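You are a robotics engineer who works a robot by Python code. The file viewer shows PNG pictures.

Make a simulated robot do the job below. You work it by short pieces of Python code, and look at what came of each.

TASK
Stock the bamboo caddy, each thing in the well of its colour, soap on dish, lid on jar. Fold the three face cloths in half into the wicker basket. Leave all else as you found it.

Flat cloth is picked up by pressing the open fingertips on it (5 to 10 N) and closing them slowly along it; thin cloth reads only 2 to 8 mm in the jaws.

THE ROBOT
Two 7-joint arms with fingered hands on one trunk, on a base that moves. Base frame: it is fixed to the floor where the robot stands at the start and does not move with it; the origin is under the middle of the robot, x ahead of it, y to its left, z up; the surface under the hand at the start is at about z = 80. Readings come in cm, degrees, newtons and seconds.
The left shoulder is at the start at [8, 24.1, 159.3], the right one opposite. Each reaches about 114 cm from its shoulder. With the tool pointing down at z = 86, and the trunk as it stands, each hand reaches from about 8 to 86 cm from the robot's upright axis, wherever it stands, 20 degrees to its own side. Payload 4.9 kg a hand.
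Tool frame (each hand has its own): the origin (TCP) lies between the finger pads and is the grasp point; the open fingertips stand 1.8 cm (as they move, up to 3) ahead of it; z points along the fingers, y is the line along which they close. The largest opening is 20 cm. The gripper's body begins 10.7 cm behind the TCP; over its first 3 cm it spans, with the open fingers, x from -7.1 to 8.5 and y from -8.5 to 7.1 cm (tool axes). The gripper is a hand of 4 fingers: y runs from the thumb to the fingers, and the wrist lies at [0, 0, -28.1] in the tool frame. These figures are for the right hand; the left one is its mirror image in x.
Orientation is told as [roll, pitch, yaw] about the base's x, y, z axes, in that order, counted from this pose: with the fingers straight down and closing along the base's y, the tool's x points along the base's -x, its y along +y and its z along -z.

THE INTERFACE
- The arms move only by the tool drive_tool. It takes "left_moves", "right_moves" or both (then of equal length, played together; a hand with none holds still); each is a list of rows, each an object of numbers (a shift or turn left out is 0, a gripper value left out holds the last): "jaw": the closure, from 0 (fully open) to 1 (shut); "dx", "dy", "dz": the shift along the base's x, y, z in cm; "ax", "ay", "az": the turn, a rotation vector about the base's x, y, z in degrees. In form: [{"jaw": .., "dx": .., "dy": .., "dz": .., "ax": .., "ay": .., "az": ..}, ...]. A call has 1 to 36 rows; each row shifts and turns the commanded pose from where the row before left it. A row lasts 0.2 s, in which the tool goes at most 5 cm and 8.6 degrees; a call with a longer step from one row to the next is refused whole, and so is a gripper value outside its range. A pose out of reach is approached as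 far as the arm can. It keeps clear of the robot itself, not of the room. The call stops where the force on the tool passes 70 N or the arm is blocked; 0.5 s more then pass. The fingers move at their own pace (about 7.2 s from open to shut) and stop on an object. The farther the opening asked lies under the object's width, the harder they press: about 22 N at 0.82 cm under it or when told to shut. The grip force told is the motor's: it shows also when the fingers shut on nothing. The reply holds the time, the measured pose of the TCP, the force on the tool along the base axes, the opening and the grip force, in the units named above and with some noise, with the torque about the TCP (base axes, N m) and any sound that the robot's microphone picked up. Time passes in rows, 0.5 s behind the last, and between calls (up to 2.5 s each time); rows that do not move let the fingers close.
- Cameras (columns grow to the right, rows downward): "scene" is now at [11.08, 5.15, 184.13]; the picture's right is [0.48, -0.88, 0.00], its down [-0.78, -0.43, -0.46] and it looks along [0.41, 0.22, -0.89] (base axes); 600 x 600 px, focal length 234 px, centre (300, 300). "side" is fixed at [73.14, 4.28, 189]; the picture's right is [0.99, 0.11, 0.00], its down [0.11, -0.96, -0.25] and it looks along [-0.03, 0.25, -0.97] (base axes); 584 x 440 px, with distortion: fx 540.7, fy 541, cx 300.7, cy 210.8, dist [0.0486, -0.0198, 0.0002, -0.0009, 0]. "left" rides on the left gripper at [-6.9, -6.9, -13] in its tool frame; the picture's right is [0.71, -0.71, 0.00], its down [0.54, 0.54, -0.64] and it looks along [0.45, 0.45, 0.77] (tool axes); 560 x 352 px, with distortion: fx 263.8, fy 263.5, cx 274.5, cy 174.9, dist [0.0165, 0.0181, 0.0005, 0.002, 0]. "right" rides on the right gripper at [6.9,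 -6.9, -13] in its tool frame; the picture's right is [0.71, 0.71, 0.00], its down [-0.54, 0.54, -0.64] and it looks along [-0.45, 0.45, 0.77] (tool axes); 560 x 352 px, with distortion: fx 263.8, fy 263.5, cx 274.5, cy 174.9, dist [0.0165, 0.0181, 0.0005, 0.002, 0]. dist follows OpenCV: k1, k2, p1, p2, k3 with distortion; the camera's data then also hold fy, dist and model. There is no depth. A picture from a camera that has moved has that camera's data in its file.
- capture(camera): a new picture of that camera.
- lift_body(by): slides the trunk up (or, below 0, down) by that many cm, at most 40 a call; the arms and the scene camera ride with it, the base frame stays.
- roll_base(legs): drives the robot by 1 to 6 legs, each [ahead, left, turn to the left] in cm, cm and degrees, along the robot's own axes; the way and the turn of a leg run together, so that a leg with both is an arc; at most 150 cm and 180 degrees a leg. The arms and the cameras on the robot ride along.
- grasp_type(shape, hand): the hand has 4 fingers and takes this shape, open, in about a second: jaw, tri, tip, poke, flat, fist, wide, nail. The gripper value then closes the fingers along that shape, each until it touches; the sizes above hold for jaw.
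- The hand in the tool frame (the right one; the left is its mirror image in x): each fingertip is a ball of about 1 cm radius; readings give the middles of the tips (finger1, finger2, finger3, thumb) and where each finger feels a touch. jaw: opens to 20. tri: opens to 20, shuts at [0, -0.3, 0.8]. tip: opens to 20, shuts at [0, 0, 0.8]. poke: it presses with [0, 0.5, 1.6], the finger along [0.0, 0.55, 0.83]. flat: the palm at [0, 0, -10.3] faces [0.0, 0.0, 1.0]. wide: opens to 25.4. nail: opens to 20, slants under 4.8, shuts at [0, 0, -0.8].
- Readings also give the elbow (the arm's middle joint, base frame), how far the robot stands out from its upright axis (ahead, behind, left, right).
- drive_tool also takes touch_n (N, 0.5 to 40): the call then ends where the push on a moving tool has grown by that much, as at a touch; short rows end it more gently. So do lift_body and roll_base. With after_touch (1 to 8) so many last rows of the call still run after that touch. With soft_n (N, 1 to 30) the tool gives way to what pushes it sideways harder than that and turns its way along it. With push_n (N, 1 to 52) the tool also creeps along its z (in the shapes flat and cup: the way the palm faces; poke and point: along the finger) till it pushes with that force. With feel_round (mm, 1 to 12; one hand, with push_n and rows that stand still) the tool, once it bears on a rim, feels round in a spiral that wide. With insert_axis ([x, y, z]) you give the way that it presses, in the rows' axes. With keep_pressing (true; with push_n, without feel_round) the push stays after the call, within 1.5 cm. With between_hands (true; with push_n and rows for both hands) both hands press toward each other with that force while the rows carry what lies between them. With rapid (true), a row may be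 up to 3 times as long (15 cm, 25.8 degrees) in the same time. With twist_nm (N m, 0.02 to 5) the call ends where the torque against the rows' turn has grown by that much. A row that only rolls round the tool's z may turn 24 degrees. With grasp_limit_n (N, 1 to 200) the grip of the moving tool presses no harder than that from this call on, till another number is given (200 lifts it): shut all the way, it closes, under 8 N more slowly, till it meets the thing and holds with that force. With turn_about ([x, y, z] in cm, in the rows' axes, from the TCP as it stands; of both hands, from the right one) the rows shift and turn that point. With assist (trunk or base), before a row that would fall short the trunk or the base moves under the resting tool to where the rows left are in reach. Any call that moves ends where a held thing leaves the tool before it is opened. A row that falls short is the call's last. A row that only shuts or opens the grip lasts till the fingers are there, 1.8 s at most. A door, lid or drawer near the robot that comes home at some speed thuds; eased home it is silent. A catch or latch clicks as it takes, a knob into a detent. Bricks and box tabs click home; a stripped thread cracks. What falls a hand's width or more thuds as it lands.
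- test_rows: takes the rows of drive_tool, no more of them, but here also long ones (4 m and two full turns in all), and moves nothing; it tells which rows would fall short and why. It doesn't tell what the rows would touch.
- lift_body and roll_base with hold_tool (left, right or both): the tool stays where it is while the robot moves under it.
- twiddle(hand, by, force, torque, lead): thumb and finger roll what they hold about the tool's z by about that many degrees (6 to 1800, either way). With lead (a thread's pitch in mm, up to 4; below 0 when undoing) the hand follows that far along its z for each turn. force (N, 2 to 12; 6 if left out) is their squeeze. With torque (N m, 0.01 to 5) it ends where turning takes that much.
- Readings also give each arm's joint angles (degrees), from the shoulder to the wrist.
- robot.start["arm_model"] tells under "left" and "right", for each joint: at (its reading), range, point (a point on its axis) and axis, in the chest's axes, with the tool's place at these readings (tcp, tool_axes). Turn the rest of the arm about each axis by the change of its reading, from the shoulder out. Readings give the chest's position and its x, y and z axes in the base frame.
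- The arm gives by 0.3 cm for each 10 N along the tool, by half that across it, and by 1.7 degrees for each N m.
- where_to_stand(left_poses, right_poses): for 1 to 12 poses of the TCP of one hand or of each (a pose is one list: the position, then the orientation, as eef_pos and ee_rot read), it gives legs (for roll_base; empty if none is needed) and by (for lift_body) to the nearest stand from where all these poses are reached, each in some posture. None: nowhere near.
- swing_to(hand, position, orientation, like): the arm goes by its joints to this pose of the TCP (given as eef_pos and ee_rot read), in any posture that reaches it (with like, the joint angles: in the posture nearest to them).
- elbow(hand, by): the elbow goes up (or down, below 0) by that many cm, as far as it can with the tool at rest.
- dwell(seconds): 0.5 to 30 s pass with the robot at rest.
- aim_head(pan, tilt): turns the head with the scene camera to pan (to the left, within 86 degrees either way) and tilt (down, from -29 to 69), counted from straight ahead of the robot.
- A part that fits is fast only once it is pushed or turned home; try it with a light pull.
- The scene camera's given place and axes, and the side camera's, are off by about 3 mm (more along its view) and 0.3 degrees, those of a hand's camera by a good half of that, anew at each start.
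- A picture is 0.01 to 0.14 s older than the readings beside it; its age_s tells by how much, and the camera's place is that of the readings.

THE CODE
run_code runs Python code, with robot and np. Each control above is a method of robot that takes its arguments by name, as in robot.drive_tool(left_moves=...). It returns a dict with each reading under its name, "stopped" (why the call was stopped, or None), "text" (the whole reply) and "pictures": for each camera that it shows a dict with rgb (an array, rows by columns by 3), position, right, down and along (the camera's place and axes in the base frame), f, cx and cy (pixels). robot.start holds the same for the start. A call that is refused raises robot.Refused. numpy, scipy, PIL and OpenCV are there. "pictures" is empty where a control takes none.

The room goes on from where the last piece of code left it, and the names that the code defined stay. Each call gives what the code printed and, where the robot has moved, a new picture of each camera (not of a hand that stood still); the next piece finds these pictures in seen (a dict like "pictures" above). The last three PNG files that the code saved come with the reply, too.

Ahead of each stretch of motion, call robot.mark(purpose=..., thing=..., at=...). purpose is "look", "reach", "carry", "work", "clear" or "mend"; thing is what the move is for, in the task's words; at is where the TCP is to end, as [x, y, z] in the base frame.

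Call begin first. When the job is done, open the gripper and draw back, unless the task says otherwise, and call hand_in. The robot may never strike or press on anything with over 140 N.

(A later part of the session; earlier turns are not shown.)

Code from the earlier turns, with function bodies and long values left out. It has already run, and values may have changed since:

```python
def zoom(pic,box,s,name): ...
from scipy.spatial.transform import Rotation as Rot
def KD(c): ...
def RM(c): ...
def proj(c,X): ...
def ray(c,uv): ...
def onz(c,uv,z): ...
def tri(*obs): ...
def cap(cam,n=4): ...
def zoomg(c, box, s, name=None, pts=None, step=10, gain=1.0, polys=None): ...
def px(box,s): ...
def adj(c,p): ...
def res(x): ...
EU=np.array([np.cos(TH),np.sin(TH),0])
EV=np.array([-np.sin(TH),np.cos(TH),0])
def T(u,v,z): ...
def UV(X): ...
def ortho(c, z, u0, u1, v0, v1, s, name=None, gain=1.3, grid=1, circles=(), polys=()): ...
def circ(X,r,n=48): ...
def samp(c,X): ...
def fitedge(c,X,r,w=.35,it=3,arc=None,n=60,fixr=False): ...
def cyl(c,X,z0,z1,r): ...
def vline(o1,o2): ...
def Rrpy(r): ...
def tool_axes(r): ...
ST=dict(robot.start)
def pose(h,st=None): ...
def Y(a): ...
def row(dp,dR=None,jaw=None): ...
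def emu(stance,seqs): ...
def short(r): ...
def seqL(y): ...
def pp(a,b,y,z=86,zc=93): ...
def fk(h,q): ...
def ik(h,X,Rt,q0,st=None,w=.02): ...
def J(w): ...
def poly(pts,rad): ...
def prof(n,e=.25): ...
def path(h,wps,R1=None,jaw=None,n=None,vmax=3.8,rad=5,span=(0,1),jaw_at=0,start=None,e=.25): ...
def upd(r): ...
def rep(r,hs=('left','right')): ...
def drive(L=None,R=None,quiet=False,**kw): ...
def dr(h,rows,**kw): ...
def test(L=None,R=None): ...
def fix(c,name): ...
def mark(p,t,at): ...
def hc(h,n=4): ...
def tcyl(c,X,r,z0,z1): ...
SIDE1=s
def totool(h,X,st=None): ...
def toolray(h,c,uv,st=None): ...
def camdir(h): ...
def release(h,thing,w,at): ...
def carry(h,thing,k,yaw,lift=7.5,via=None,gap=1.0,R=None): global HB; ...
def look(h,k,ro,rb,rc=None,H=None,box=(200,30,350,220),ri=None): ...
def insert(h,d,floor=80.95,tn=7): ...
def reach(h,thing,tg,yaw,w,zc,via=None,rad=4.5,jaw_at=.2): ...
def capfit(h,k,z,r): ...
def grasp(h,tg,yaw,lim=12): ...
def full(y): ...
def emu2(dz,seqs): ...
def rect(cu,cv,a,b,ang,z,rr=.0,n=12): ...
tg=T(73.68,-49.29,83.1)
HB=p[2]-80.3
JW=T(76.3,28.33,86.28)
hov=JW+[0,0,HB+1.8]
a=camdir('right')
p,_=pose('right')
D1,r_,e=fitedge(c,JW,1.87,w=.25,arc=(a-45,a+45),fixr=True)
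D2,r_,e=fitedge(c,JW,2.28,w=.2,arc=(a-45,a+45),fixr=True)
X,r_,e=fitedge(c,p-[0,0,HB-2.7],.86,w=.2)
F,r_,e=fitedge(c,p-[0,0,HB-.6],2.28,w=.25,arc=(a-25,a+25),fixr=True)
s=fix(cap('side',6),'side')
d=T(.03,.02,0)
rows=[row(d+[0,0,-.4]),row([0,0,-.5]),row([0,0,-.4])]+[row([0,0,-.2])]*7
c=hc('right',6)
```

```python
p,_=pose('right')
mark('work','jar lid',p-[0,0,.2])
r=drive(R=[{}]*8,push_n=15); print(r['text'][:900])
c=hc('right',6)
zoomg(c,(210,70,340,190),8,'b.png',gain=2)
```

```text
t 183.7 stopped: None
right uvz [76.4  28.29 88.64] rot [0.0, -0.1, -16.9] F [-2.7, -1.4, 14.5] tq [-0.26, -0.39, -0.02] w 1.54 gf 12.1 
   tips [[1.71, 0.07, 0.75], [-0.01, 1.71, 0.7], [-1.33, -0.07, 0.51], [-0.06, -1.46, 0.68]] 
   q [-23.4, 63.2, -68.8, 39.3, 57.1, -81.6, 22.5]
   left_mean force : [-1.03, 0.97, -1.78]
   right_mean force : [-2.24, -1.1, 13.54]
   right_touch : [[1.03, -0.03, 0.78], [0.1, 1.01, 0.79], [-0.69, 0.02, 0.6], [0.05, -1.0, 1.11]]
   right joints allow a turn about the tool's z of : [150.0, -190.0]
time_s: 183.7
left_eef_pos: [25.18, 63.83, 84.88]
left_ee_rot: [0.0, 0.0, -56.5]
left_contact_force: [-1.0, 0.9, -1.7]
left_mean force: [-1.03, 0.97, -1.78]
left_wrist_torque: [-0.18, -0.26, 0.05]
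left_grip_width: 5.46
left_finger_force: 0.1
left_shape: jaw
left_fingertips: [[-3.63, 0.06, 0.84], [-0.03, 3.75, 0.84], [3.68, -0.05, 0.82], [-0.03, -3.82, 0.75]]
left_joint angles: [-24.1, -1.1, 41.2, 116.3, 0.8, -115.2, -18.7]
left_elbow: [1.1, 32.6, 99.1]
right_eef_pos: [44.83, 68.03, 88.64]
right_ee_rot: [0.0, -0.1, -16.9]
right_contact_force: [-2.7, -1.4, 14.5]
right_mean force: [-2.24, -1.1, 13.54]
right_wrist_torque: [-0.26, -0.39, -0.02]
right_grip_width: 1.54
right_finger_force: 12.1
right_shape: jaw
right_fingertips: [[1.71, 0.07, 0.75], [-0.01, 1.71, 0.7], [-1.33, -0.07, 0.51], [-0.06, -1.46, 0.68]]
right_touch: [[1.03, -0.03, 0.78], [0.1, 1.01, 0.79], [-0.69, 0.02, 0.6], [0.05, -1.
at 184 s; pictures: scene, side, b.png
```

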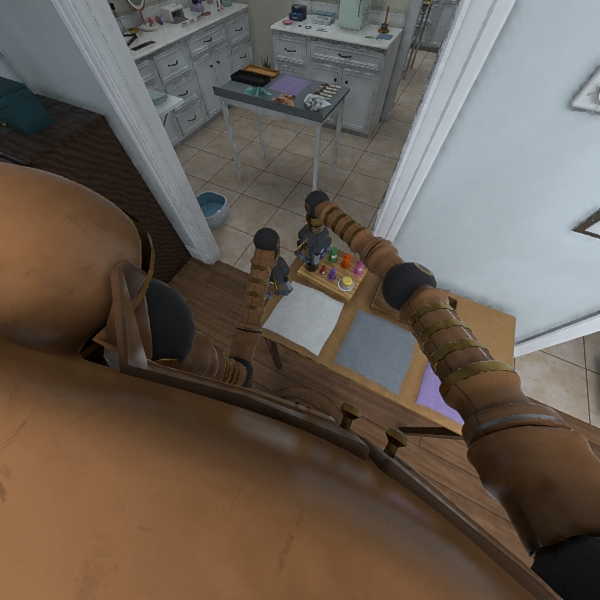

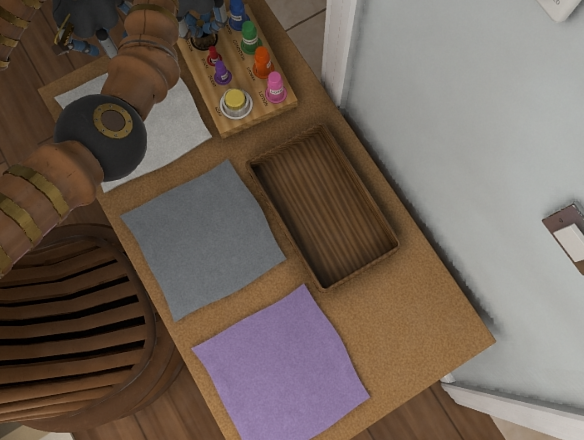

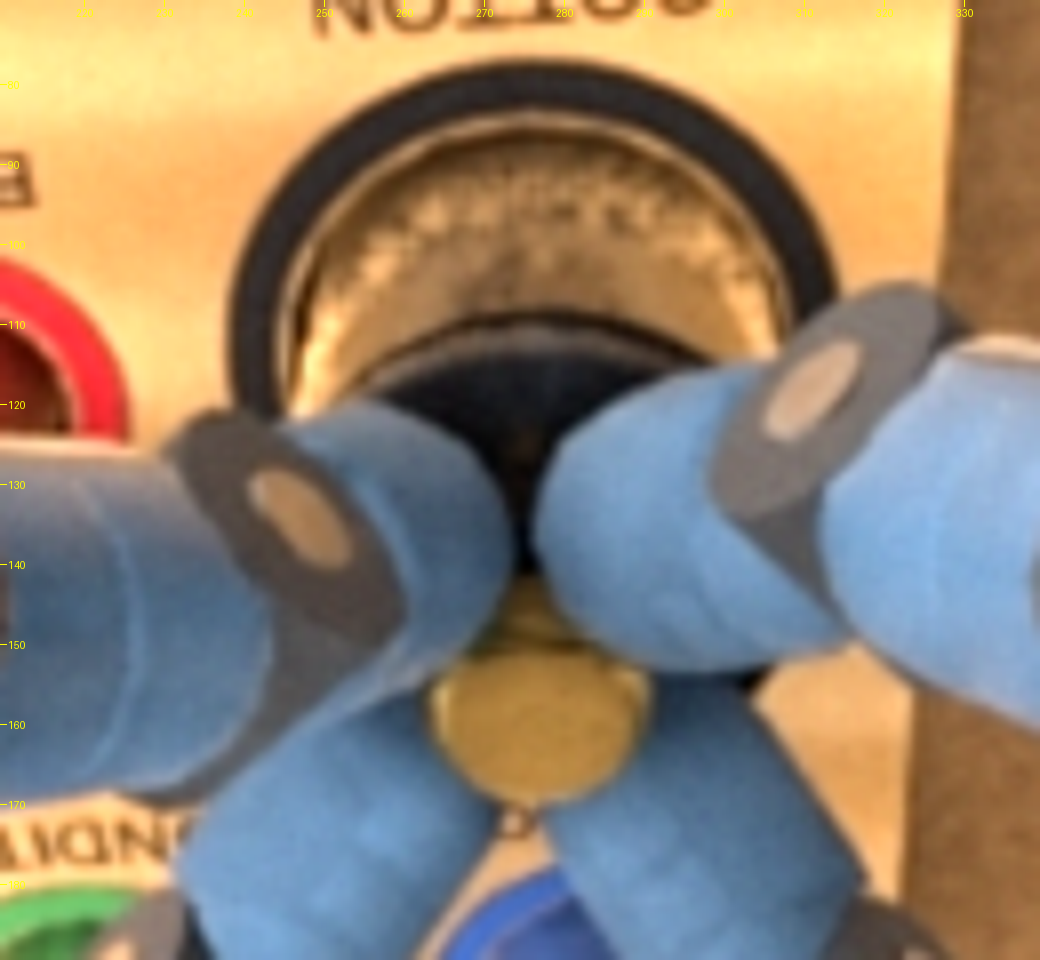

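```python
cl=hc('left',8); uv=proj(cl,JW)[0]; print(uv)
x0=max(0,int(uv[0])-50); y0=int(uv[1])-50
zoomg(cl,(x0,y0,x0+110,y0+100),9,'a.png',gain=2)
zoomg(cl,(0,100,280,352),4,'b.png',gain=1.5,step=20)
```

```text
[ 31.49 255.04]
at 184 s; pictures: a.png, b.png
```

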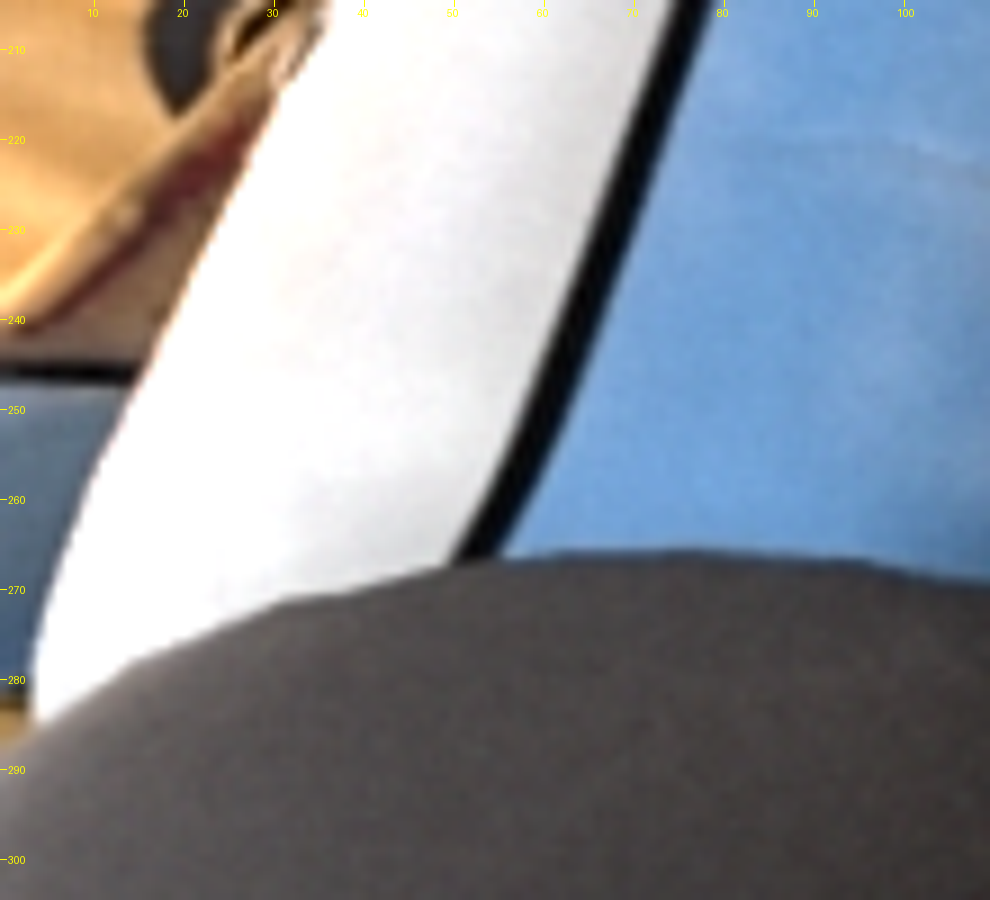

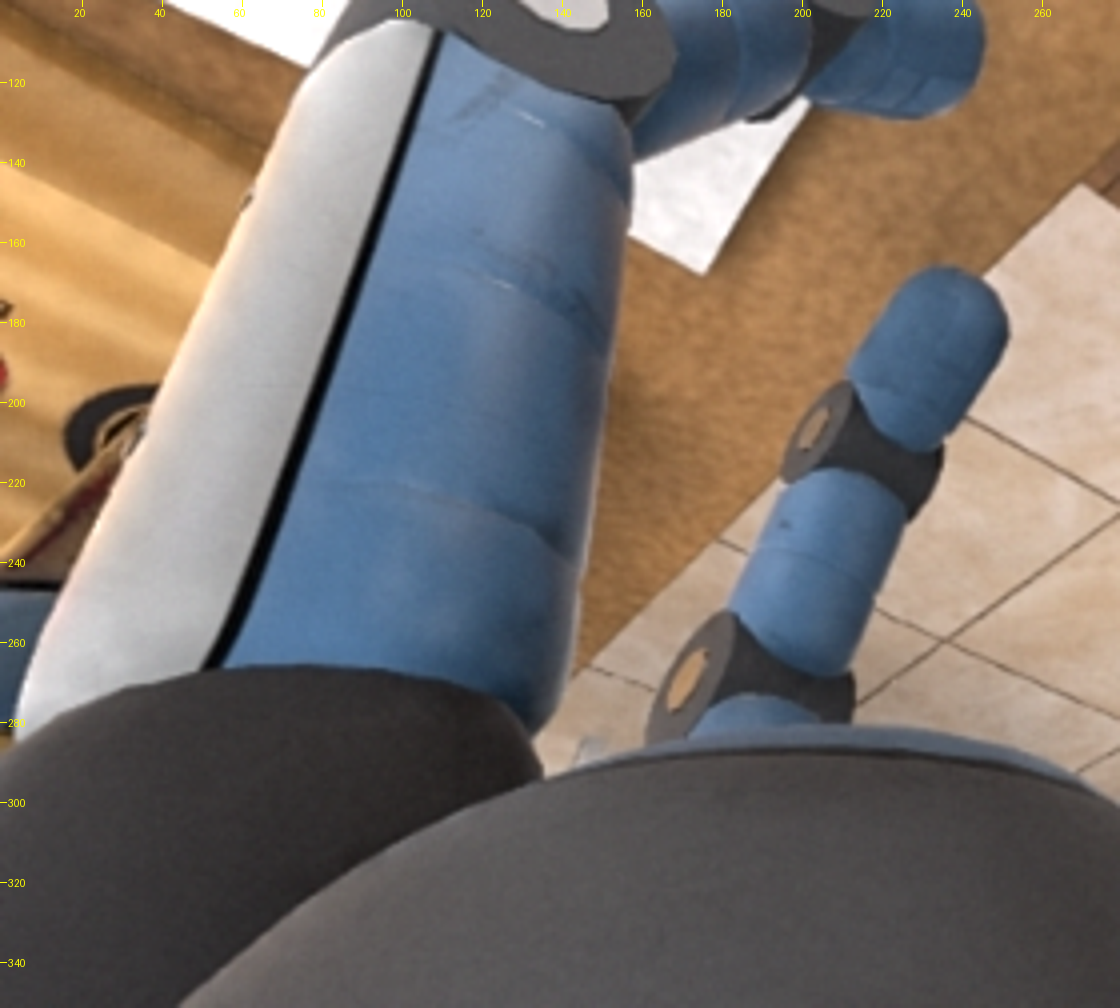

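```python
r=drive(R=[{}]*7,push_n=28); print([l for l in r['text'].split('\n') if 'sound' in l or 'hear' in l])
c=hc('right',6)
zoomg(c,(210,70,340,190),8,'b.png',gain=2)
```

```text
t 185.3 stopped: None
right uvz [76.41 28.32 88.6 ] rot [-0.1, -0.1, -16.9] F [-2.2, -3.0, 27.6] tq [-0.51, -0.29, 0.0] w 1.61 gf 12.2 
   tips [[1.71, 0.07, 0.75], [-0.01, 1.71, 0.7], [-1.33, -0.07, 0.51], [-0.06, -1.46, 0.68]] 
   q [-24.1, 63.4, -68.5, 37.9, 57.2, -81.3, 21.8]
   left_mean force : [-1.01, 1.17, -1.75]
   right_mean force : [-2.17, -2.47, 25.86]
   right_touch : [[0.98, 0.07, 0.71], [0.1, 1.13, 0.9], [-0.68, 0.03, 0.65], [0.12, -1.08, 1.31]]
   right joints allow a turn about the tool's z of : [150.0, -190.0]
[]
at 185 s; pictures: scene, side, b.png
```

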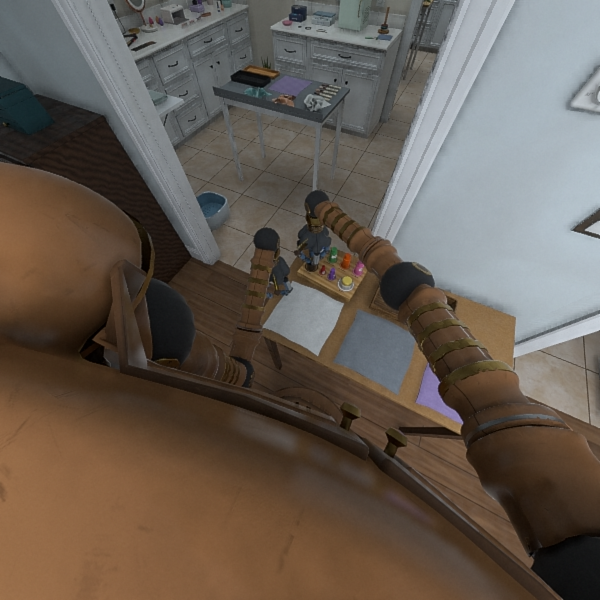

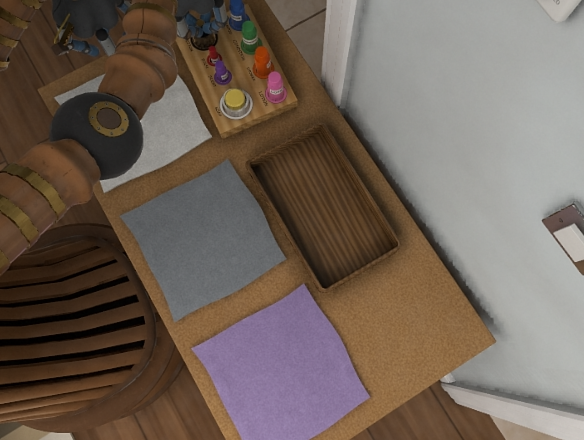

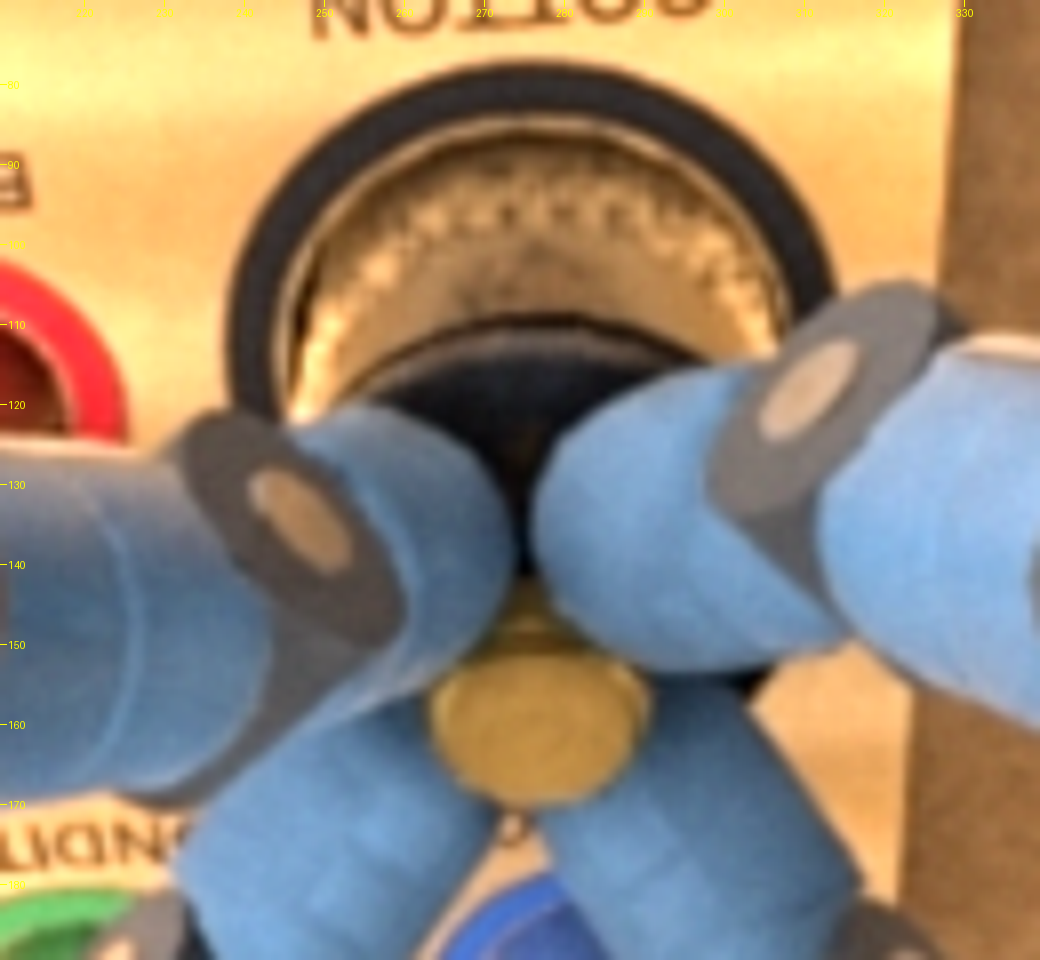

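```python
p,_=pose('right')
mark('clear','jar lid',p+[0,0,4])
rows=[row([0,0,.45]),row([0,0,.4]),{'jaw':J(4.6)}]
drive(R=rows)
c=hc('right',8); a=camdir('right'); CL=c
for z in (88.5,88.62,88.75):
    X,r_,e=fitedge(c,np.r_[JW[:2],z],.8,w=.2); print('knob',UV(X),r_,e)
zoomg(c,(210,70,340,190),8,'b.png',gain=2)
```

```text
t 187.4 stopped: None
right uvz [76.37 28.23 88.2 ] rot [0.1, -0.2, -17.0] F [-3.3, -0.1, 0.6] tq [0.07, -0.7, -0.05] w 4.62 gf 0.1 
   tips [[3.24, -0.01, 0.76], [-0.01, 3.36, 0.77], [-3.21, -0.02, 0.8], [-0.04, -3.34, 0.96]] 
   q [-23.2, 62.8, -68.7, 39.8, 56.5, -81.5, 22.8]
   right joints allow a turn about the tool's z of : [150.0, -190.0]
knob [76.56 28.33 88.5 ] 0.889570923281049 0.026798586178547634
knob [76.47 28.35 88.62] 0.8814184852263598 0.026666070831735444
knob [76.38 28.36 88.75] 0.8756731366117604 0.029085181377753677
at 187 s; pictures: scene, right, side, b.png
```

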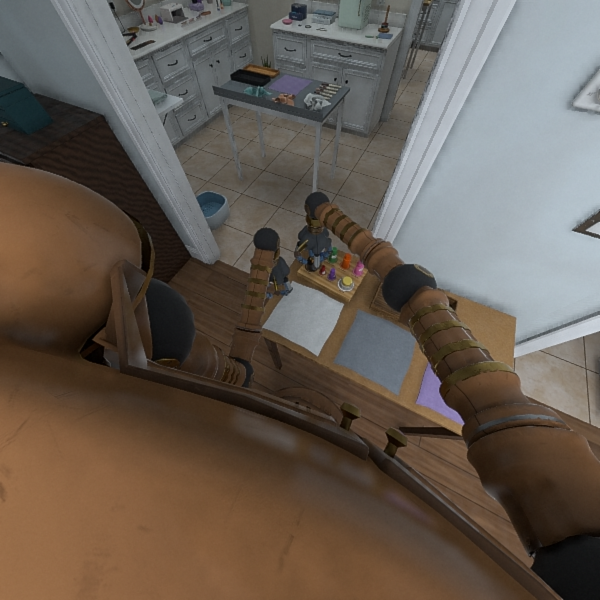

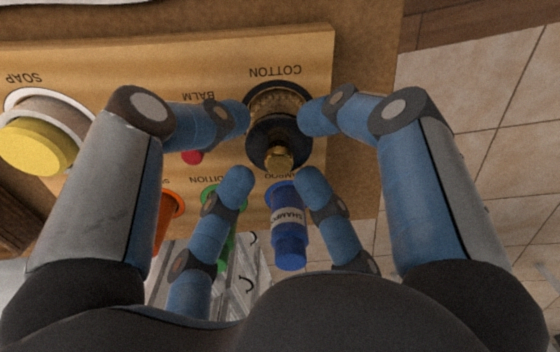

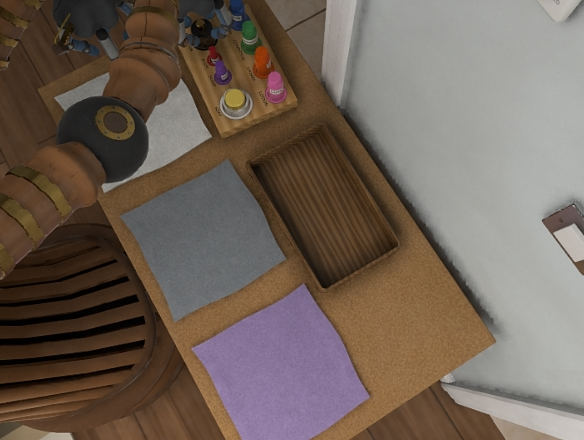

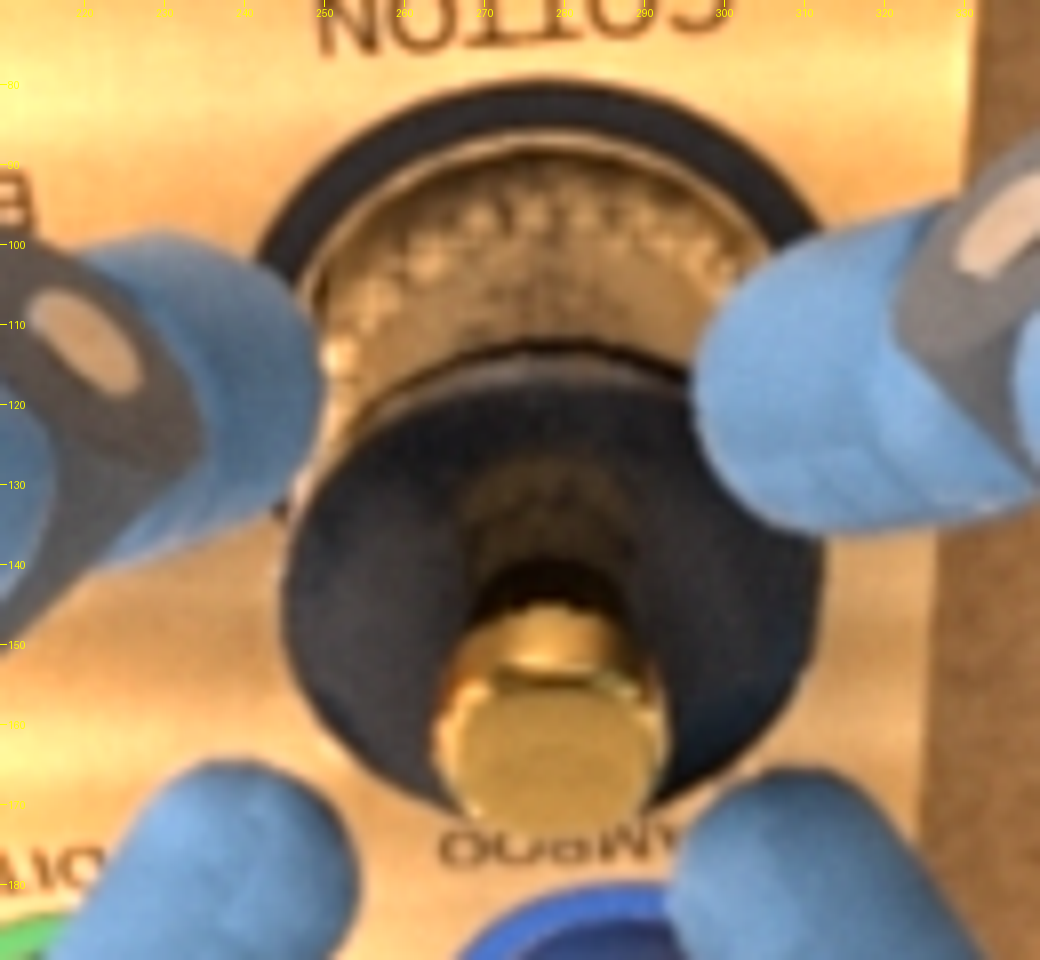

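```python
YL,YR=-98.7,-8.7
def tilt(yaw,a): # a>0: wrist leans toward the robot
    return Rot.from_rotvec(-np.radians(a)*EV)*Y(yaw)
print(tilt(0,15).apply([0,0,1])@EU)
def emu3(dv,du,dz,seqs):
    return emu2(dz,{h:[(np.array(X)-T(du,dv,0),R) for X,R in s] for h,s in seqs.items()})
def clothseq(vc,hw=11):
    o={}
    for h,sg,y in(('left',1,YL),('right',-1,YR)):
        o[h]=[(T(60,vc+sg*hw,95) if h=='right' else T(56,vc+sg*hw,88),y),(T(55,vc+sg*hw,82.3),y),(T(55,vc+sg*hw,96),y),(T(64,-17.5+sg*hw,95),y),(T(78,-17.5+sg*hw,92),tilt(y,10)),(T(85,-17.5+sg*hw,84),tilt(y,15))]
    return o
for dv,du,dz in [(0,0,0),(0,0,6),(-10,0,0),(-10,0,6)]:
    print(dv,du,dz)
    for vc in (20.5,-10.4,-41.3):
        print('   ',vc,emu3(dv,du,dz,clothseq(vc)))
```

```text
-0.25881904510252074
0 0 0
    20.5 ['left: row 4, 5, 6 (row 4: joint 1, 6 at its end (1 is at the shoulder); short by 29.5 cm and 0.0 degrees; another posture of the arm rea']
    -10.4 ['left: row 5, 6 (row 5: joint 1 at its end (1 is at the shoulder); short by 0.6 cm and 0.0 degrees; another posture of the arm reaches th']
    -41.3 ['left: row 5, 6 (row 5: joint 1 at its end (1 is at the shoulder); short by 0.5 cm and 0.0 degrees; another posture of the arm reaches th']
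0 0 6
    20.5 ['left: row 5, 6 (row 5: joint 1 at its end (1 is at the shoulder); short by 1.4 cm and 1.0 degrees; another posture of the arm reaches th']
    -10.4 ok
    -41.3 ok
-10 0 0
    20.5 ['left: row 4, 5, 6 (row 4: joint 1, 6 at its end (1 is at the shoulder); short by 21.3 cm and 0.0 degrees; another posture of the arm rea']
    -10.4 ['left: row 5, 6 (row 5: joint 1 at its end (1 is at the shoulder); short by 4.5 cm and 3.0 degrees; another posture of the arm reaches th']
    -41.3 ['left: row 5, 6 (row 5: joint 1 at its end (1 is at the shoulder); short by 4.5 cm and 3.0 degrees; another posture of the arm reaches th']
-10 0 6
    20.5 ['left: row 4, 5, 6 (row 4: joint 1, 6 at its end (1 is at the shoulder); short by 17.2 cm and 0.0 degrees; another posture of the arm rea']
    -10.4 ['left: row 5, 6 (row 5: joint 1 at its end (1 is at the shoulder); short by 3.8 cm and 2.0 degrees; another posture of the arm reaches th']
    -41.3 ok
at 187 s; pictures: scene, side
```

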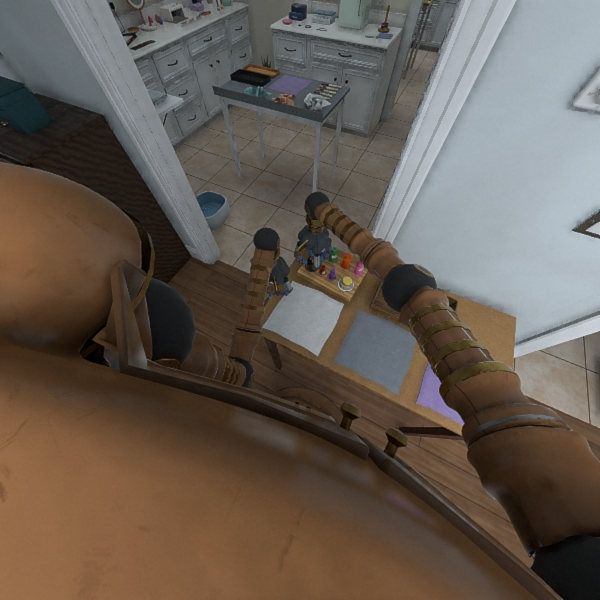

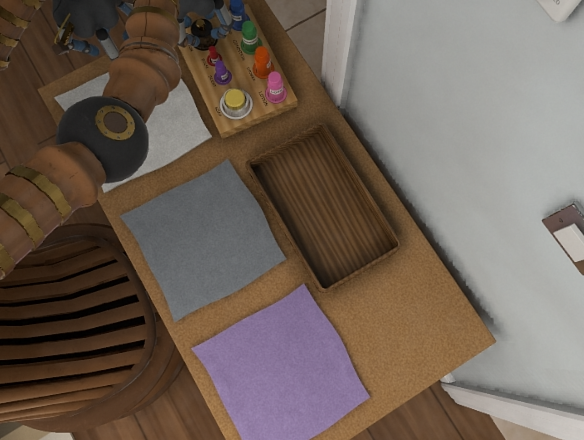

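```python
st2=dict(ST); st2['chest position']=np.array(ST['chest position'])+[0,0,7]
q0=np.array(ST['left_joint angles']); Cp=np.array(st2['chest position']); Ca=np.array(st2['chest axes'])
for seed in ([90,20,-80,110,20,-108,-40],[85,30,-90,110,30,-100,-40],[75,42,-90,110,42,-95,-40],[60,30,-60,110,30,-100,-40]):
    q1,e,el=ik('left',T(54.6,32.5,90),Y(YL),np.array(seed,float),st2,w=.2)
    tr=[]
    for t in np.linspace(0,1,7):
        p,R,_=fk('left',q0+(q1-q0)*t); tr.append(np.r_[UV(p@Ca+Cp),np.degrees(np.arccos(-R[2,2]))])
    print(q1,round(e,2),UV(el)); print(np.array(tr).round(1).tolist())
```

```text
code60:8: RuntimeWarning: invalid value encountered in arccos
  p,R,_=fk('left',q0+(q1-q0)*t); tr.append(np.r_[UV(p@Ca+Cp),np.degrees(np.arccos(-R[2,2]))])
[ 106.83   24.3  -110.75  116.82   24.32 -106.82  -31.26] 0.08 [ 14.84  40.52 109.83]
[[56.8, 35.4, 92.8, 1.3], [62.6, 30.6, 96.0, 7.9], [67.4, 28.7, 99.9, 13.5], [69.8, 28.9, 102.3, 15.9], [68.9, 30.5, 101.4, 14.7], [64.0, 32.3, 97.0, 9.3], [54.7, 32.5, 90.0, nan]]
[ 102.4    29.74 -110.84  116.85   29.19 -103.97  -25.52] 0.05 [ 15.4   44.28 111.67]
[[56.8, 35.4, 92.8, 1.3], [63.8, 29.6, 96.8, 9.6], [69.5, 27.1, 101.7, 16.4], [72.4, 27.1, 104.7, 19.4], [71.4, 28.8, 103.7, 17.8], [65.8, 31.2, 98.3, 11.3], [54.6, 32.5, 90.0, nan]]
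[  96.76   37.73 -112.11  116.85   35.76  -99.01  -17.62] 0.06 [ 16.88  49.4  114.97]
[[56.8, 35.4, 92.8, 1.3], [65.7, 28.1, 98.0, 12.1], [72.5, 24.5, 104.6, 20.7], [75.8, 23.9, 108.5, 24.5], [74.7, 25.6, 107.1, 22.5], [68.2, 29.1, 100.1, 14.1], [54.6, 32.5, 90.0, nan]]
[  99.91   32.83 -111.02  116.77   31.88 -102.24  -22.35] 0.11 [ 15.98  46.34 112.87]
[[56.8, 35.4, 92.8, 1.3], [64.5, 29.0, 97.3, 10.5], [70.7, 26.1, 102.8, 18.0], [73.7, 25.9, 106.2, 21.3], [72.7, 27.6, 105.0, 19.5], [66.8, 30.4, 99.0, 12.3], [54.7, 32.5, 90.0, nan]]
at 187 s; pictures: none, as the robot has not moved
```

```python
s=fix(cap('side',6),'side')
a=ortho(SIDE1,80.45,38,72,4,38,20,grid=2); b=ortho(s,80.45,38,72,-58,6,20,grid=2)
a.save('a.png'); b.save('b.png')
```

```text
at 187 s; pictures: a.png, b.png
```

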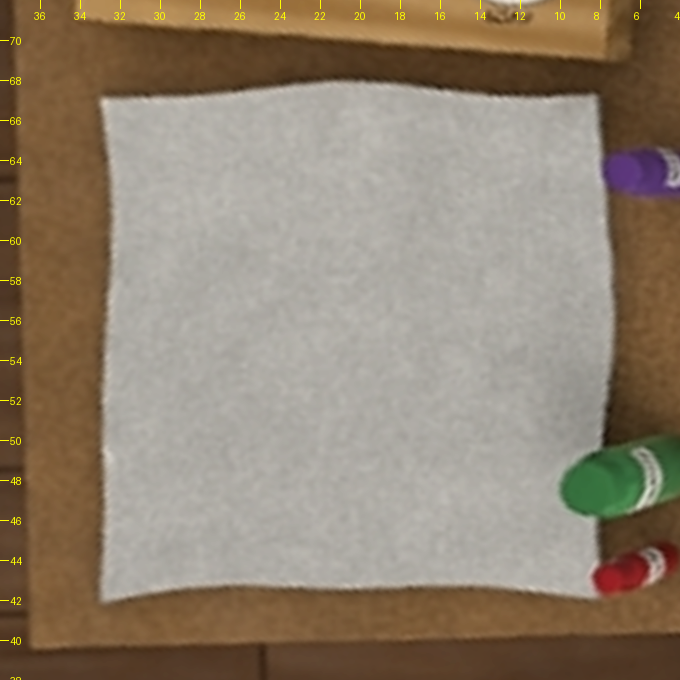

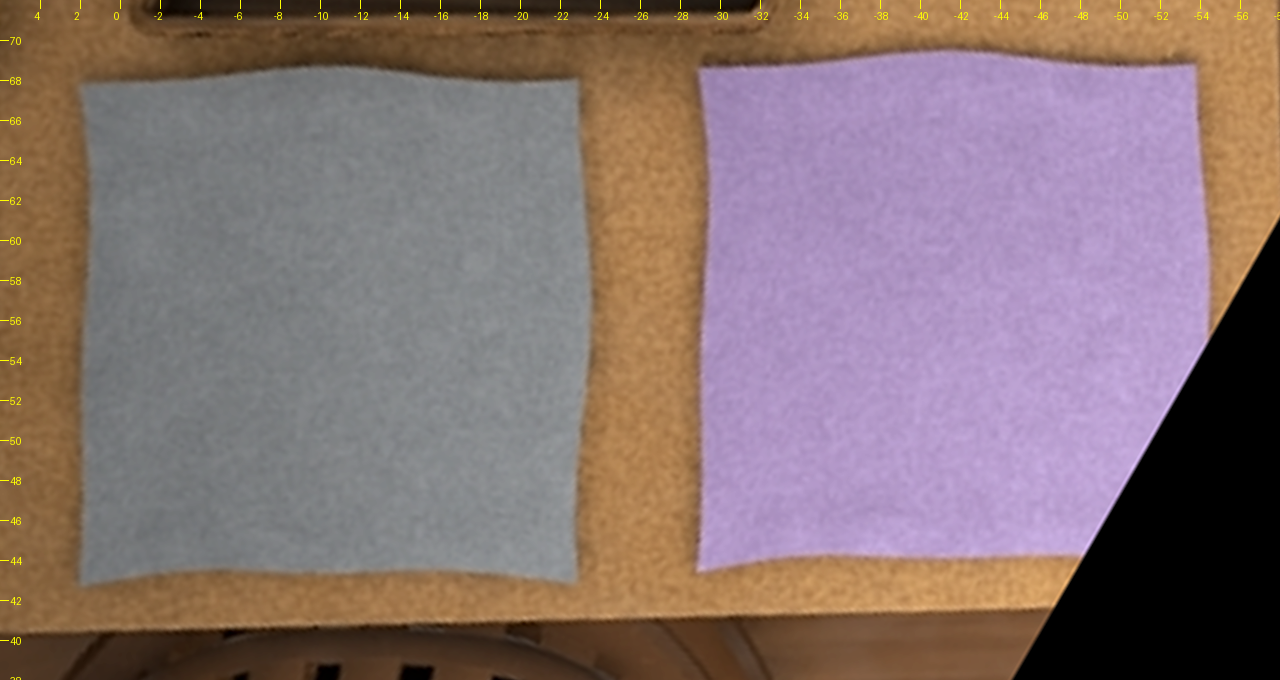

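```python
p,_=pose('right'); mark('clear','jar lid',p+[0,0,7])
r=robot.lift_body(by=7); upd(r); print(r['stopped'],UV(r['right_eef_pos']),UV(r['left_eef_pos']))
tR=T(54.8,8.2,84.5)
rows=path('right',[T(62,13,93),tR],YR,J(6),rad=10); print(len(rows),test(R=rows))
mark('reach','white face cloth',T(54.8,8.2,82.3))
drive(R=rows)
print(ST['left_joint angles'])
q1,e,el=ik('left',T(54.7,32.8,88),Y(YL),np.array([85,30,-90,110,30,-100,-40.]),ST,w=.2); print(q1,e)
s=fix(cap('side',6),'side'); zoomg(s,(170,0,300,130),8,'a.png',gain=1.7)
```

```text
None [76.36 28.32 95.17] [58.15 36.54 91.83]
11 ok
t 192.2 stopped: None
right uvz [54.83  8.15 84.46] rot [0.1, -0.1, -9.2] F [-0.9, 1.0, -0.2] tq [-0.17, -0.29, -0.11] w 5.83 gf 0.1 
   tips [[3.93, 0.01, 0.78], [-0.01, 4.05, 0.8], [-3.83, 0.02, 0.78], [0.03, -3.96, 0.91]] 
   q [23.8, 38.1, -98.6, 97.9, 37.3, -90.9, 32.6]
   right joints allow a turn about the tool's z of : [170.0, -240.0]
[-25.4, -1.1, 42.5, 116.3, 0.8, -115.3, -18.8]
[ 102.84   30.   -112.08  114.37   28.91 -101.15  -26.14] 0.05608442676846251
at 192 s; pictures: scene, right, left, side, a.png
```

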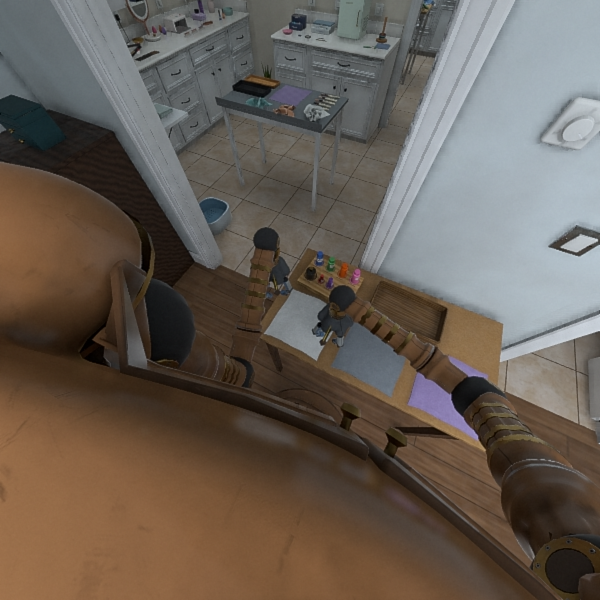

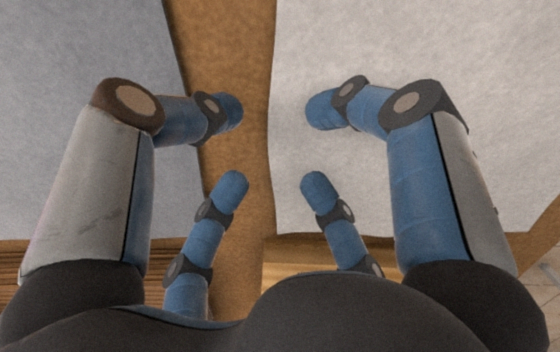

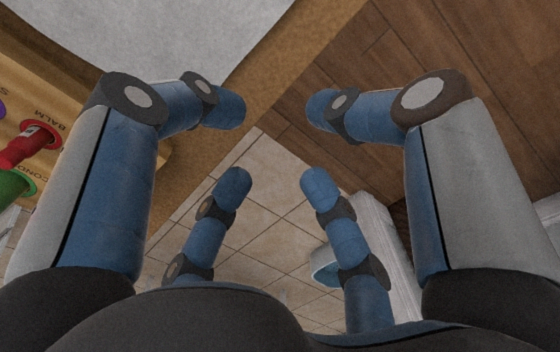

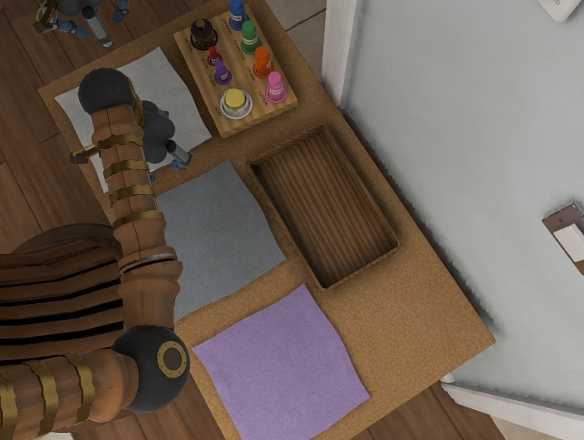

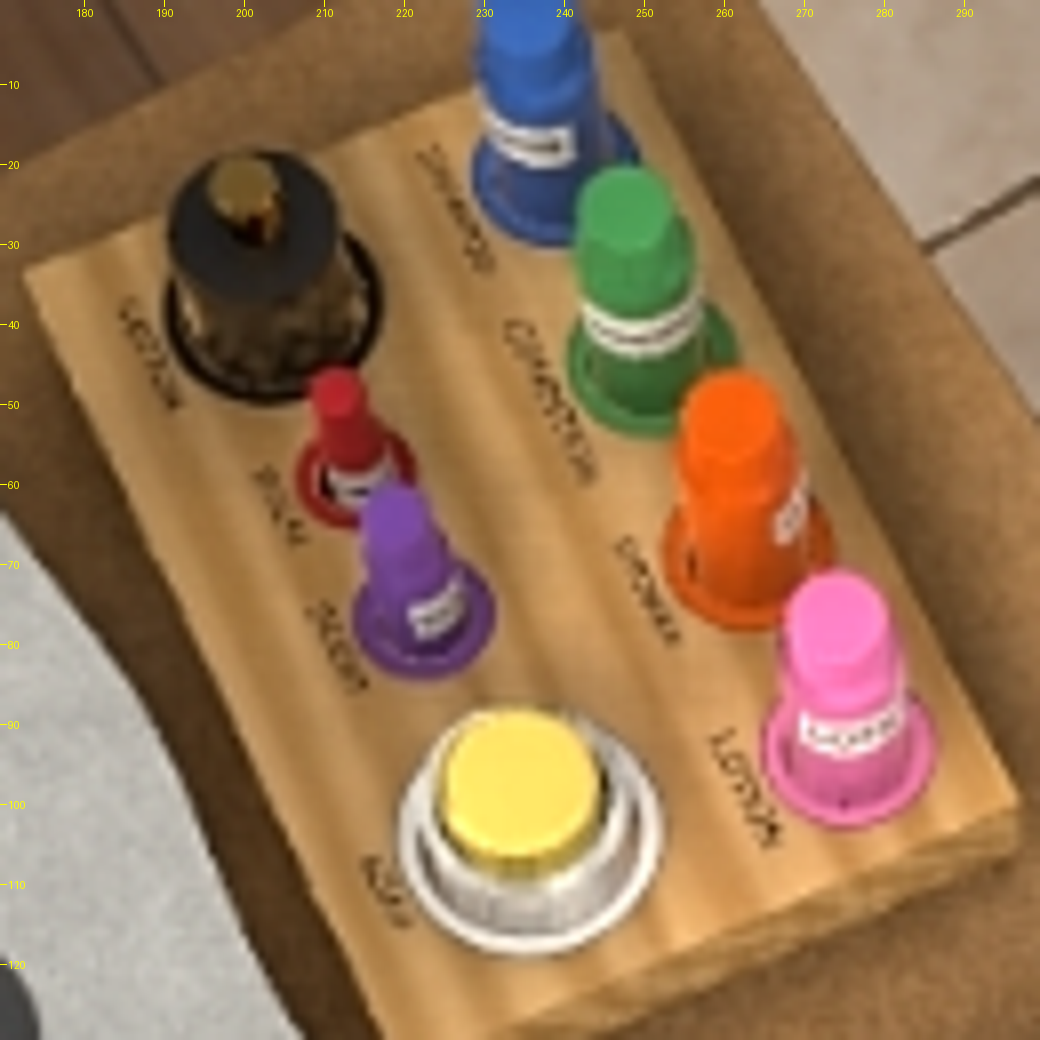

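```python
tL=T(54.7,32.8,88)
mark('reach','white face cloth',T(54.7,32.8,82.3))
r=robot.swing_to(hand='left',position=[float(x) for x in tL],orientation=[0,0,YL],like=[float(x) for x in q1]); upd(r); rep(r,['left']); print(r['left_elbow'])
for vc in (20.5,-10.4,-41.3):
    q=clothseq(vc); q['right'][0]=(T(55,vc-11,88),YR)
    print('   ',vc,emu3(0,0,0,q))
```

```text
t 200.6 stopped: None
left uvz [54.74 32.77 87.98] rot [-0.2, 0.1, -98.9] F [1.3, 1.4, -0.1] tq [-0.18, 0.26, -0.07] w 5.48 gf 0.0 
   tips [[-3.63, 0.06, 0.84], [-0.03, 3.75, 0.84], [3.68, -0.05, 0.82], [-0.03, -3.82, 0.75]] 
   q [98.5, 38.4, -116.4, 117.6, 33.8, -96.9, -15.9]
[-16.2, 51.0, 114.7]
    20.5 ok
    -10.4 ok
    -41.3 ok
at 201 s; pictures: scene, left, side
```

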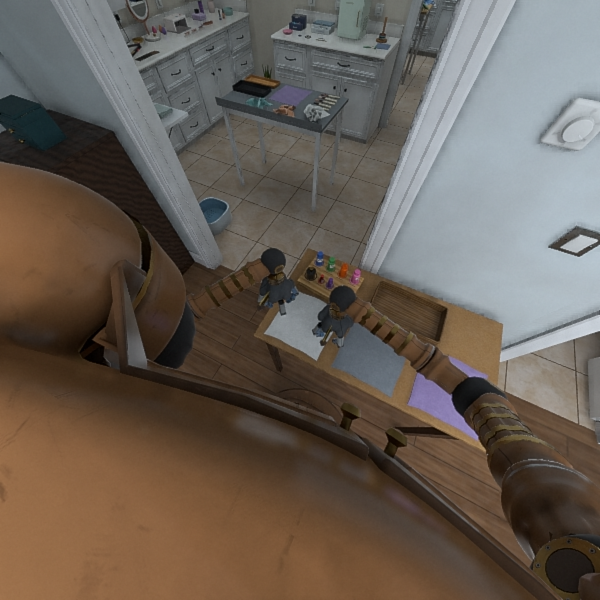

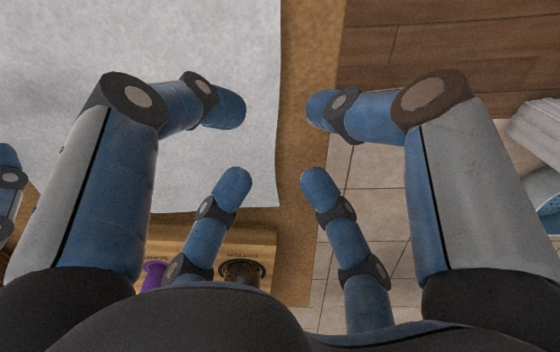

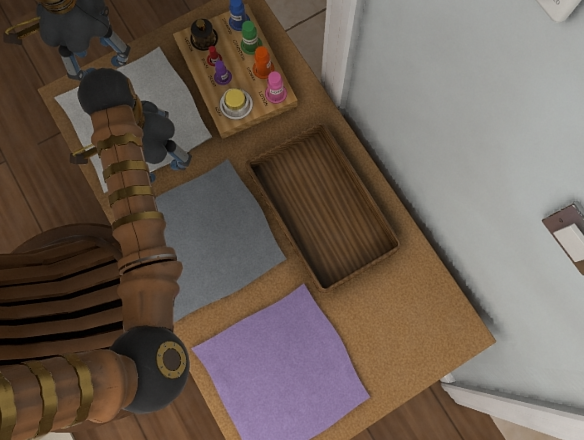

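```python
def both(wl,wr,Rl=None,Rr=None,jaw=None,n=None,**kw):
    if n is None: n=max(len(path('left',wl,Rl,jaw,**kw)),len(path('right',wr,Rr,jaw,**kw)))
    return path('left',wl,Rl,jaw,n=n,**kw),path('right',wr,Rr,jaw,n=n,**kw)
Lr,Rr_=both([T(54.7,32.7,82.6)],[T(54.8,8.2,82.6)],YL,YR,J(6),n=6)
drive(L=Lr,R=Rr_,grasp_limit_n=200)
mark('work','white face cloth',T(54.7,30.9,82.2))
r=drive(L=[{}]*5,R=[{}]*5,push_n=7)
```

```text
t 202.1 stopped: None
left uvz [54.66 32.69 82.63] rot [0.1, -0.1, -98.5] F [-0.2, -0.8, 1.1] tq [0.04, -0.16, 0.16] w 5.94 gf 0.0 
   tips [[-3.9, -0.02, 0.78], [0.05, 4.0, 0.74], [3.98, 0.05, 0.79], [0.07, -4.04, 0.84]] 
   q [94.1, 43.1, -121.1, 111.4, 35.9, -86.3, -11.1]
right uvz [54.84  8.19 82.61] rot [0.0, -0.1, -8.7] F [-1.6, -0.2, 3.6] tq [-0.01, -0.45, -0.07] w 5.83 gf 0.1 
   tips [[3.93, 0.01, 0.78], [-0.01, 4.05, 0.8], [-3.83, 0.02, 0.78], [0.03, -3.96, 0.91]] 
   q [23.6, 37.5, -99.3, 95.5, 36.7, -88.7, 31.4]
   left joints allow a turn about the tool's z of : [200.0, -190.0]
   right joints allow a turn about the tool's z of : [170.0, -240.0]
t 203.5 stopped: None
left uvz [54.65 32.64 82.15] rot [0.2, -0.2, -98.3] F [0.0, 0.0, 6.4] tq [-0.23, -0.21, 0.11] w 5.94 gf 0.0 
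   tips [[-3.9, -0.02, 0.78], [-0.04, 3.92, 0.8], [3.98, 0.05, 0.79], [0.07, -4.04, 0.84]] 
   q [94.2, 42.9, -121.3, 110.7, 35.8, -85.6, -11.3]
right uvz [54.81  8.18 82.33] rot [0.0, -0.1, -8.7] F [-1.4, 0.0, 2.7] tq [-0.04, -0.42, -0.06] w 5.85 gf 0.1 
   tips [[3.93, 0.01, 0.78], [-0.01, 4.05, 0.8], [-3.83, 0.02, 0.78], [0.03, -3.96, 0.91]] 
   q [23.6, 37.4, -99.4, 95.2, 36.6, -88.3, 31.2]
   left_mean force : [-0.06, -0.14, 3.01]
   right_mean force : [-1.72, 0.33, 3.72]
   left joints allow a turn about the tool's z of : [200.0, -190.0]
   right joints allow a turn about the tool's z of : [170.0, -240.0]
at 203 s; pictures: scene, right, left, side
```

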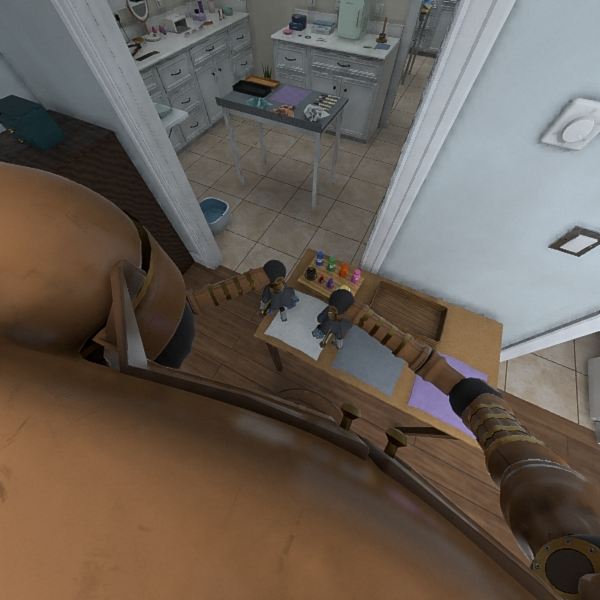

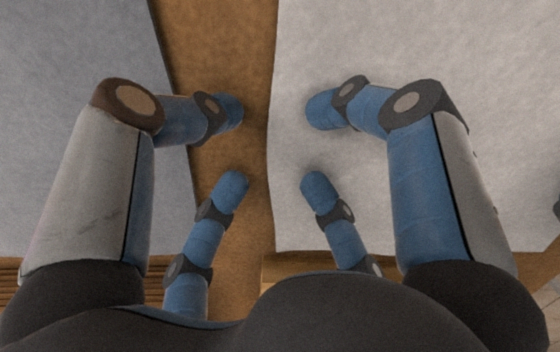

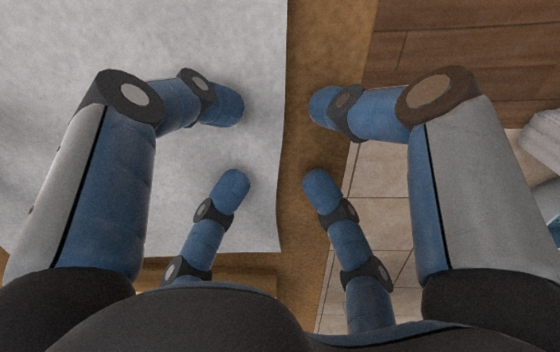

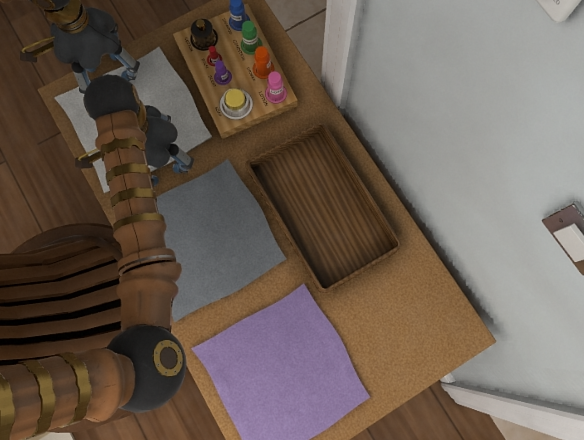

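```python
def closing(w0,w1,n,k=.354):
    ws=np.linspace(w0,w1,n+1); Lr=[];Rr=[]
    for i in range(n):
        dv=(ws[i]-ws[i+1])*k
        Lr.append(row(-EV*dv,None,J(ws[i+1]))); Rr.append(row(EV*dv,None,J(ws[i+1])))
    return Lr,Rr
drive(L=[{}]*5,R=[{}]*5,push_n=8)
Lr,Rr_=closing(6,2.8,8)
r=drive(L=Lr,R=Rr_,push_n=8)
```

```text
t 204.9 stopped: None
left uvz [54.68 32.65 82.13] rot [0.3, -0.3, -98.3] F [-1.6, -0.4, 8.8] tq [-0.31, -0.44, 0.08] w 5.92 gf 0.1 
   tips [[-4.0, 0.06, 0.84], [-0.04, 3.92, 0.8], [3.98, 0.05, 0.79], [0.07, -4.04, 0.84]] 
   q [94.1, 42.9, -121.2, 110.5, 36.0, -85.5, -11.4]
right uvz [54.82  8.27 82.16] rot [0.4, 0.1, -8.7] F [-0.9, -0.9, 7.3] tq [0.22, -0.13, -0.03] w 5.81 gf 0.1 
   tips [[3.84, -0.07, 0.77], [0.01, 3.96, 0.78], [-3.83, 0.02, 0.78], [0.03, -3.96, 0.91]] 
   q [23.7, 37.2, -99.5, 95.0, 36.4, -87.8, 31.0]
   left_mean force : [-0.89, -0.34, 7.51]
   right_mean force : [-1.64, -0.3, 5.08]
   left joints allow a turn about the tool's z of : [200.0, -190.0]
   right joints allow a turn about the tool's z of : [170.0, -240.0]
t 207.0 stopped: None
left uvz [54.65 31.6  81.87] rot [0.2, -0.2, -98.3] F [1.8, -0.1, -0.8] tq [-0.34, 0.09, 0.07] w 2.88 gf 12.1 
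   tips [[-0.95, 0.05, -0.04], [-0.04, 1.33, 0.01], [0.97, 0.0, -0.03], [0.01, -1.21, 0.2]] 
   q [93.5, 42.3, -121.7, 110.7, 35.0, -85.8, -10.2]
right uvz [54.87  9.33 81.89] rot [0.0, -0.1, -8.7] F [-1.9, 1.4, 3.6] tq [-0.26, -0.4, -0.06] w 3.08 gf 15.1 
   tips [[1.08, -0.27, 0.04], [0.01, 1.14, 0.12], [-1.01, -0.14, 0.1], [-0.03, -1.32, 0.12]] 
   q [21.3, 37.1, -98.0, 93.5, 36.5, -87.9, 31.4]
   left joints allow a turn about the tool's z of : [200.0, -190.0]
   right joints allow a turn about the tool's z of : [170.0, -230.0]
at 207 s; pictures: scene, right, left, side
```

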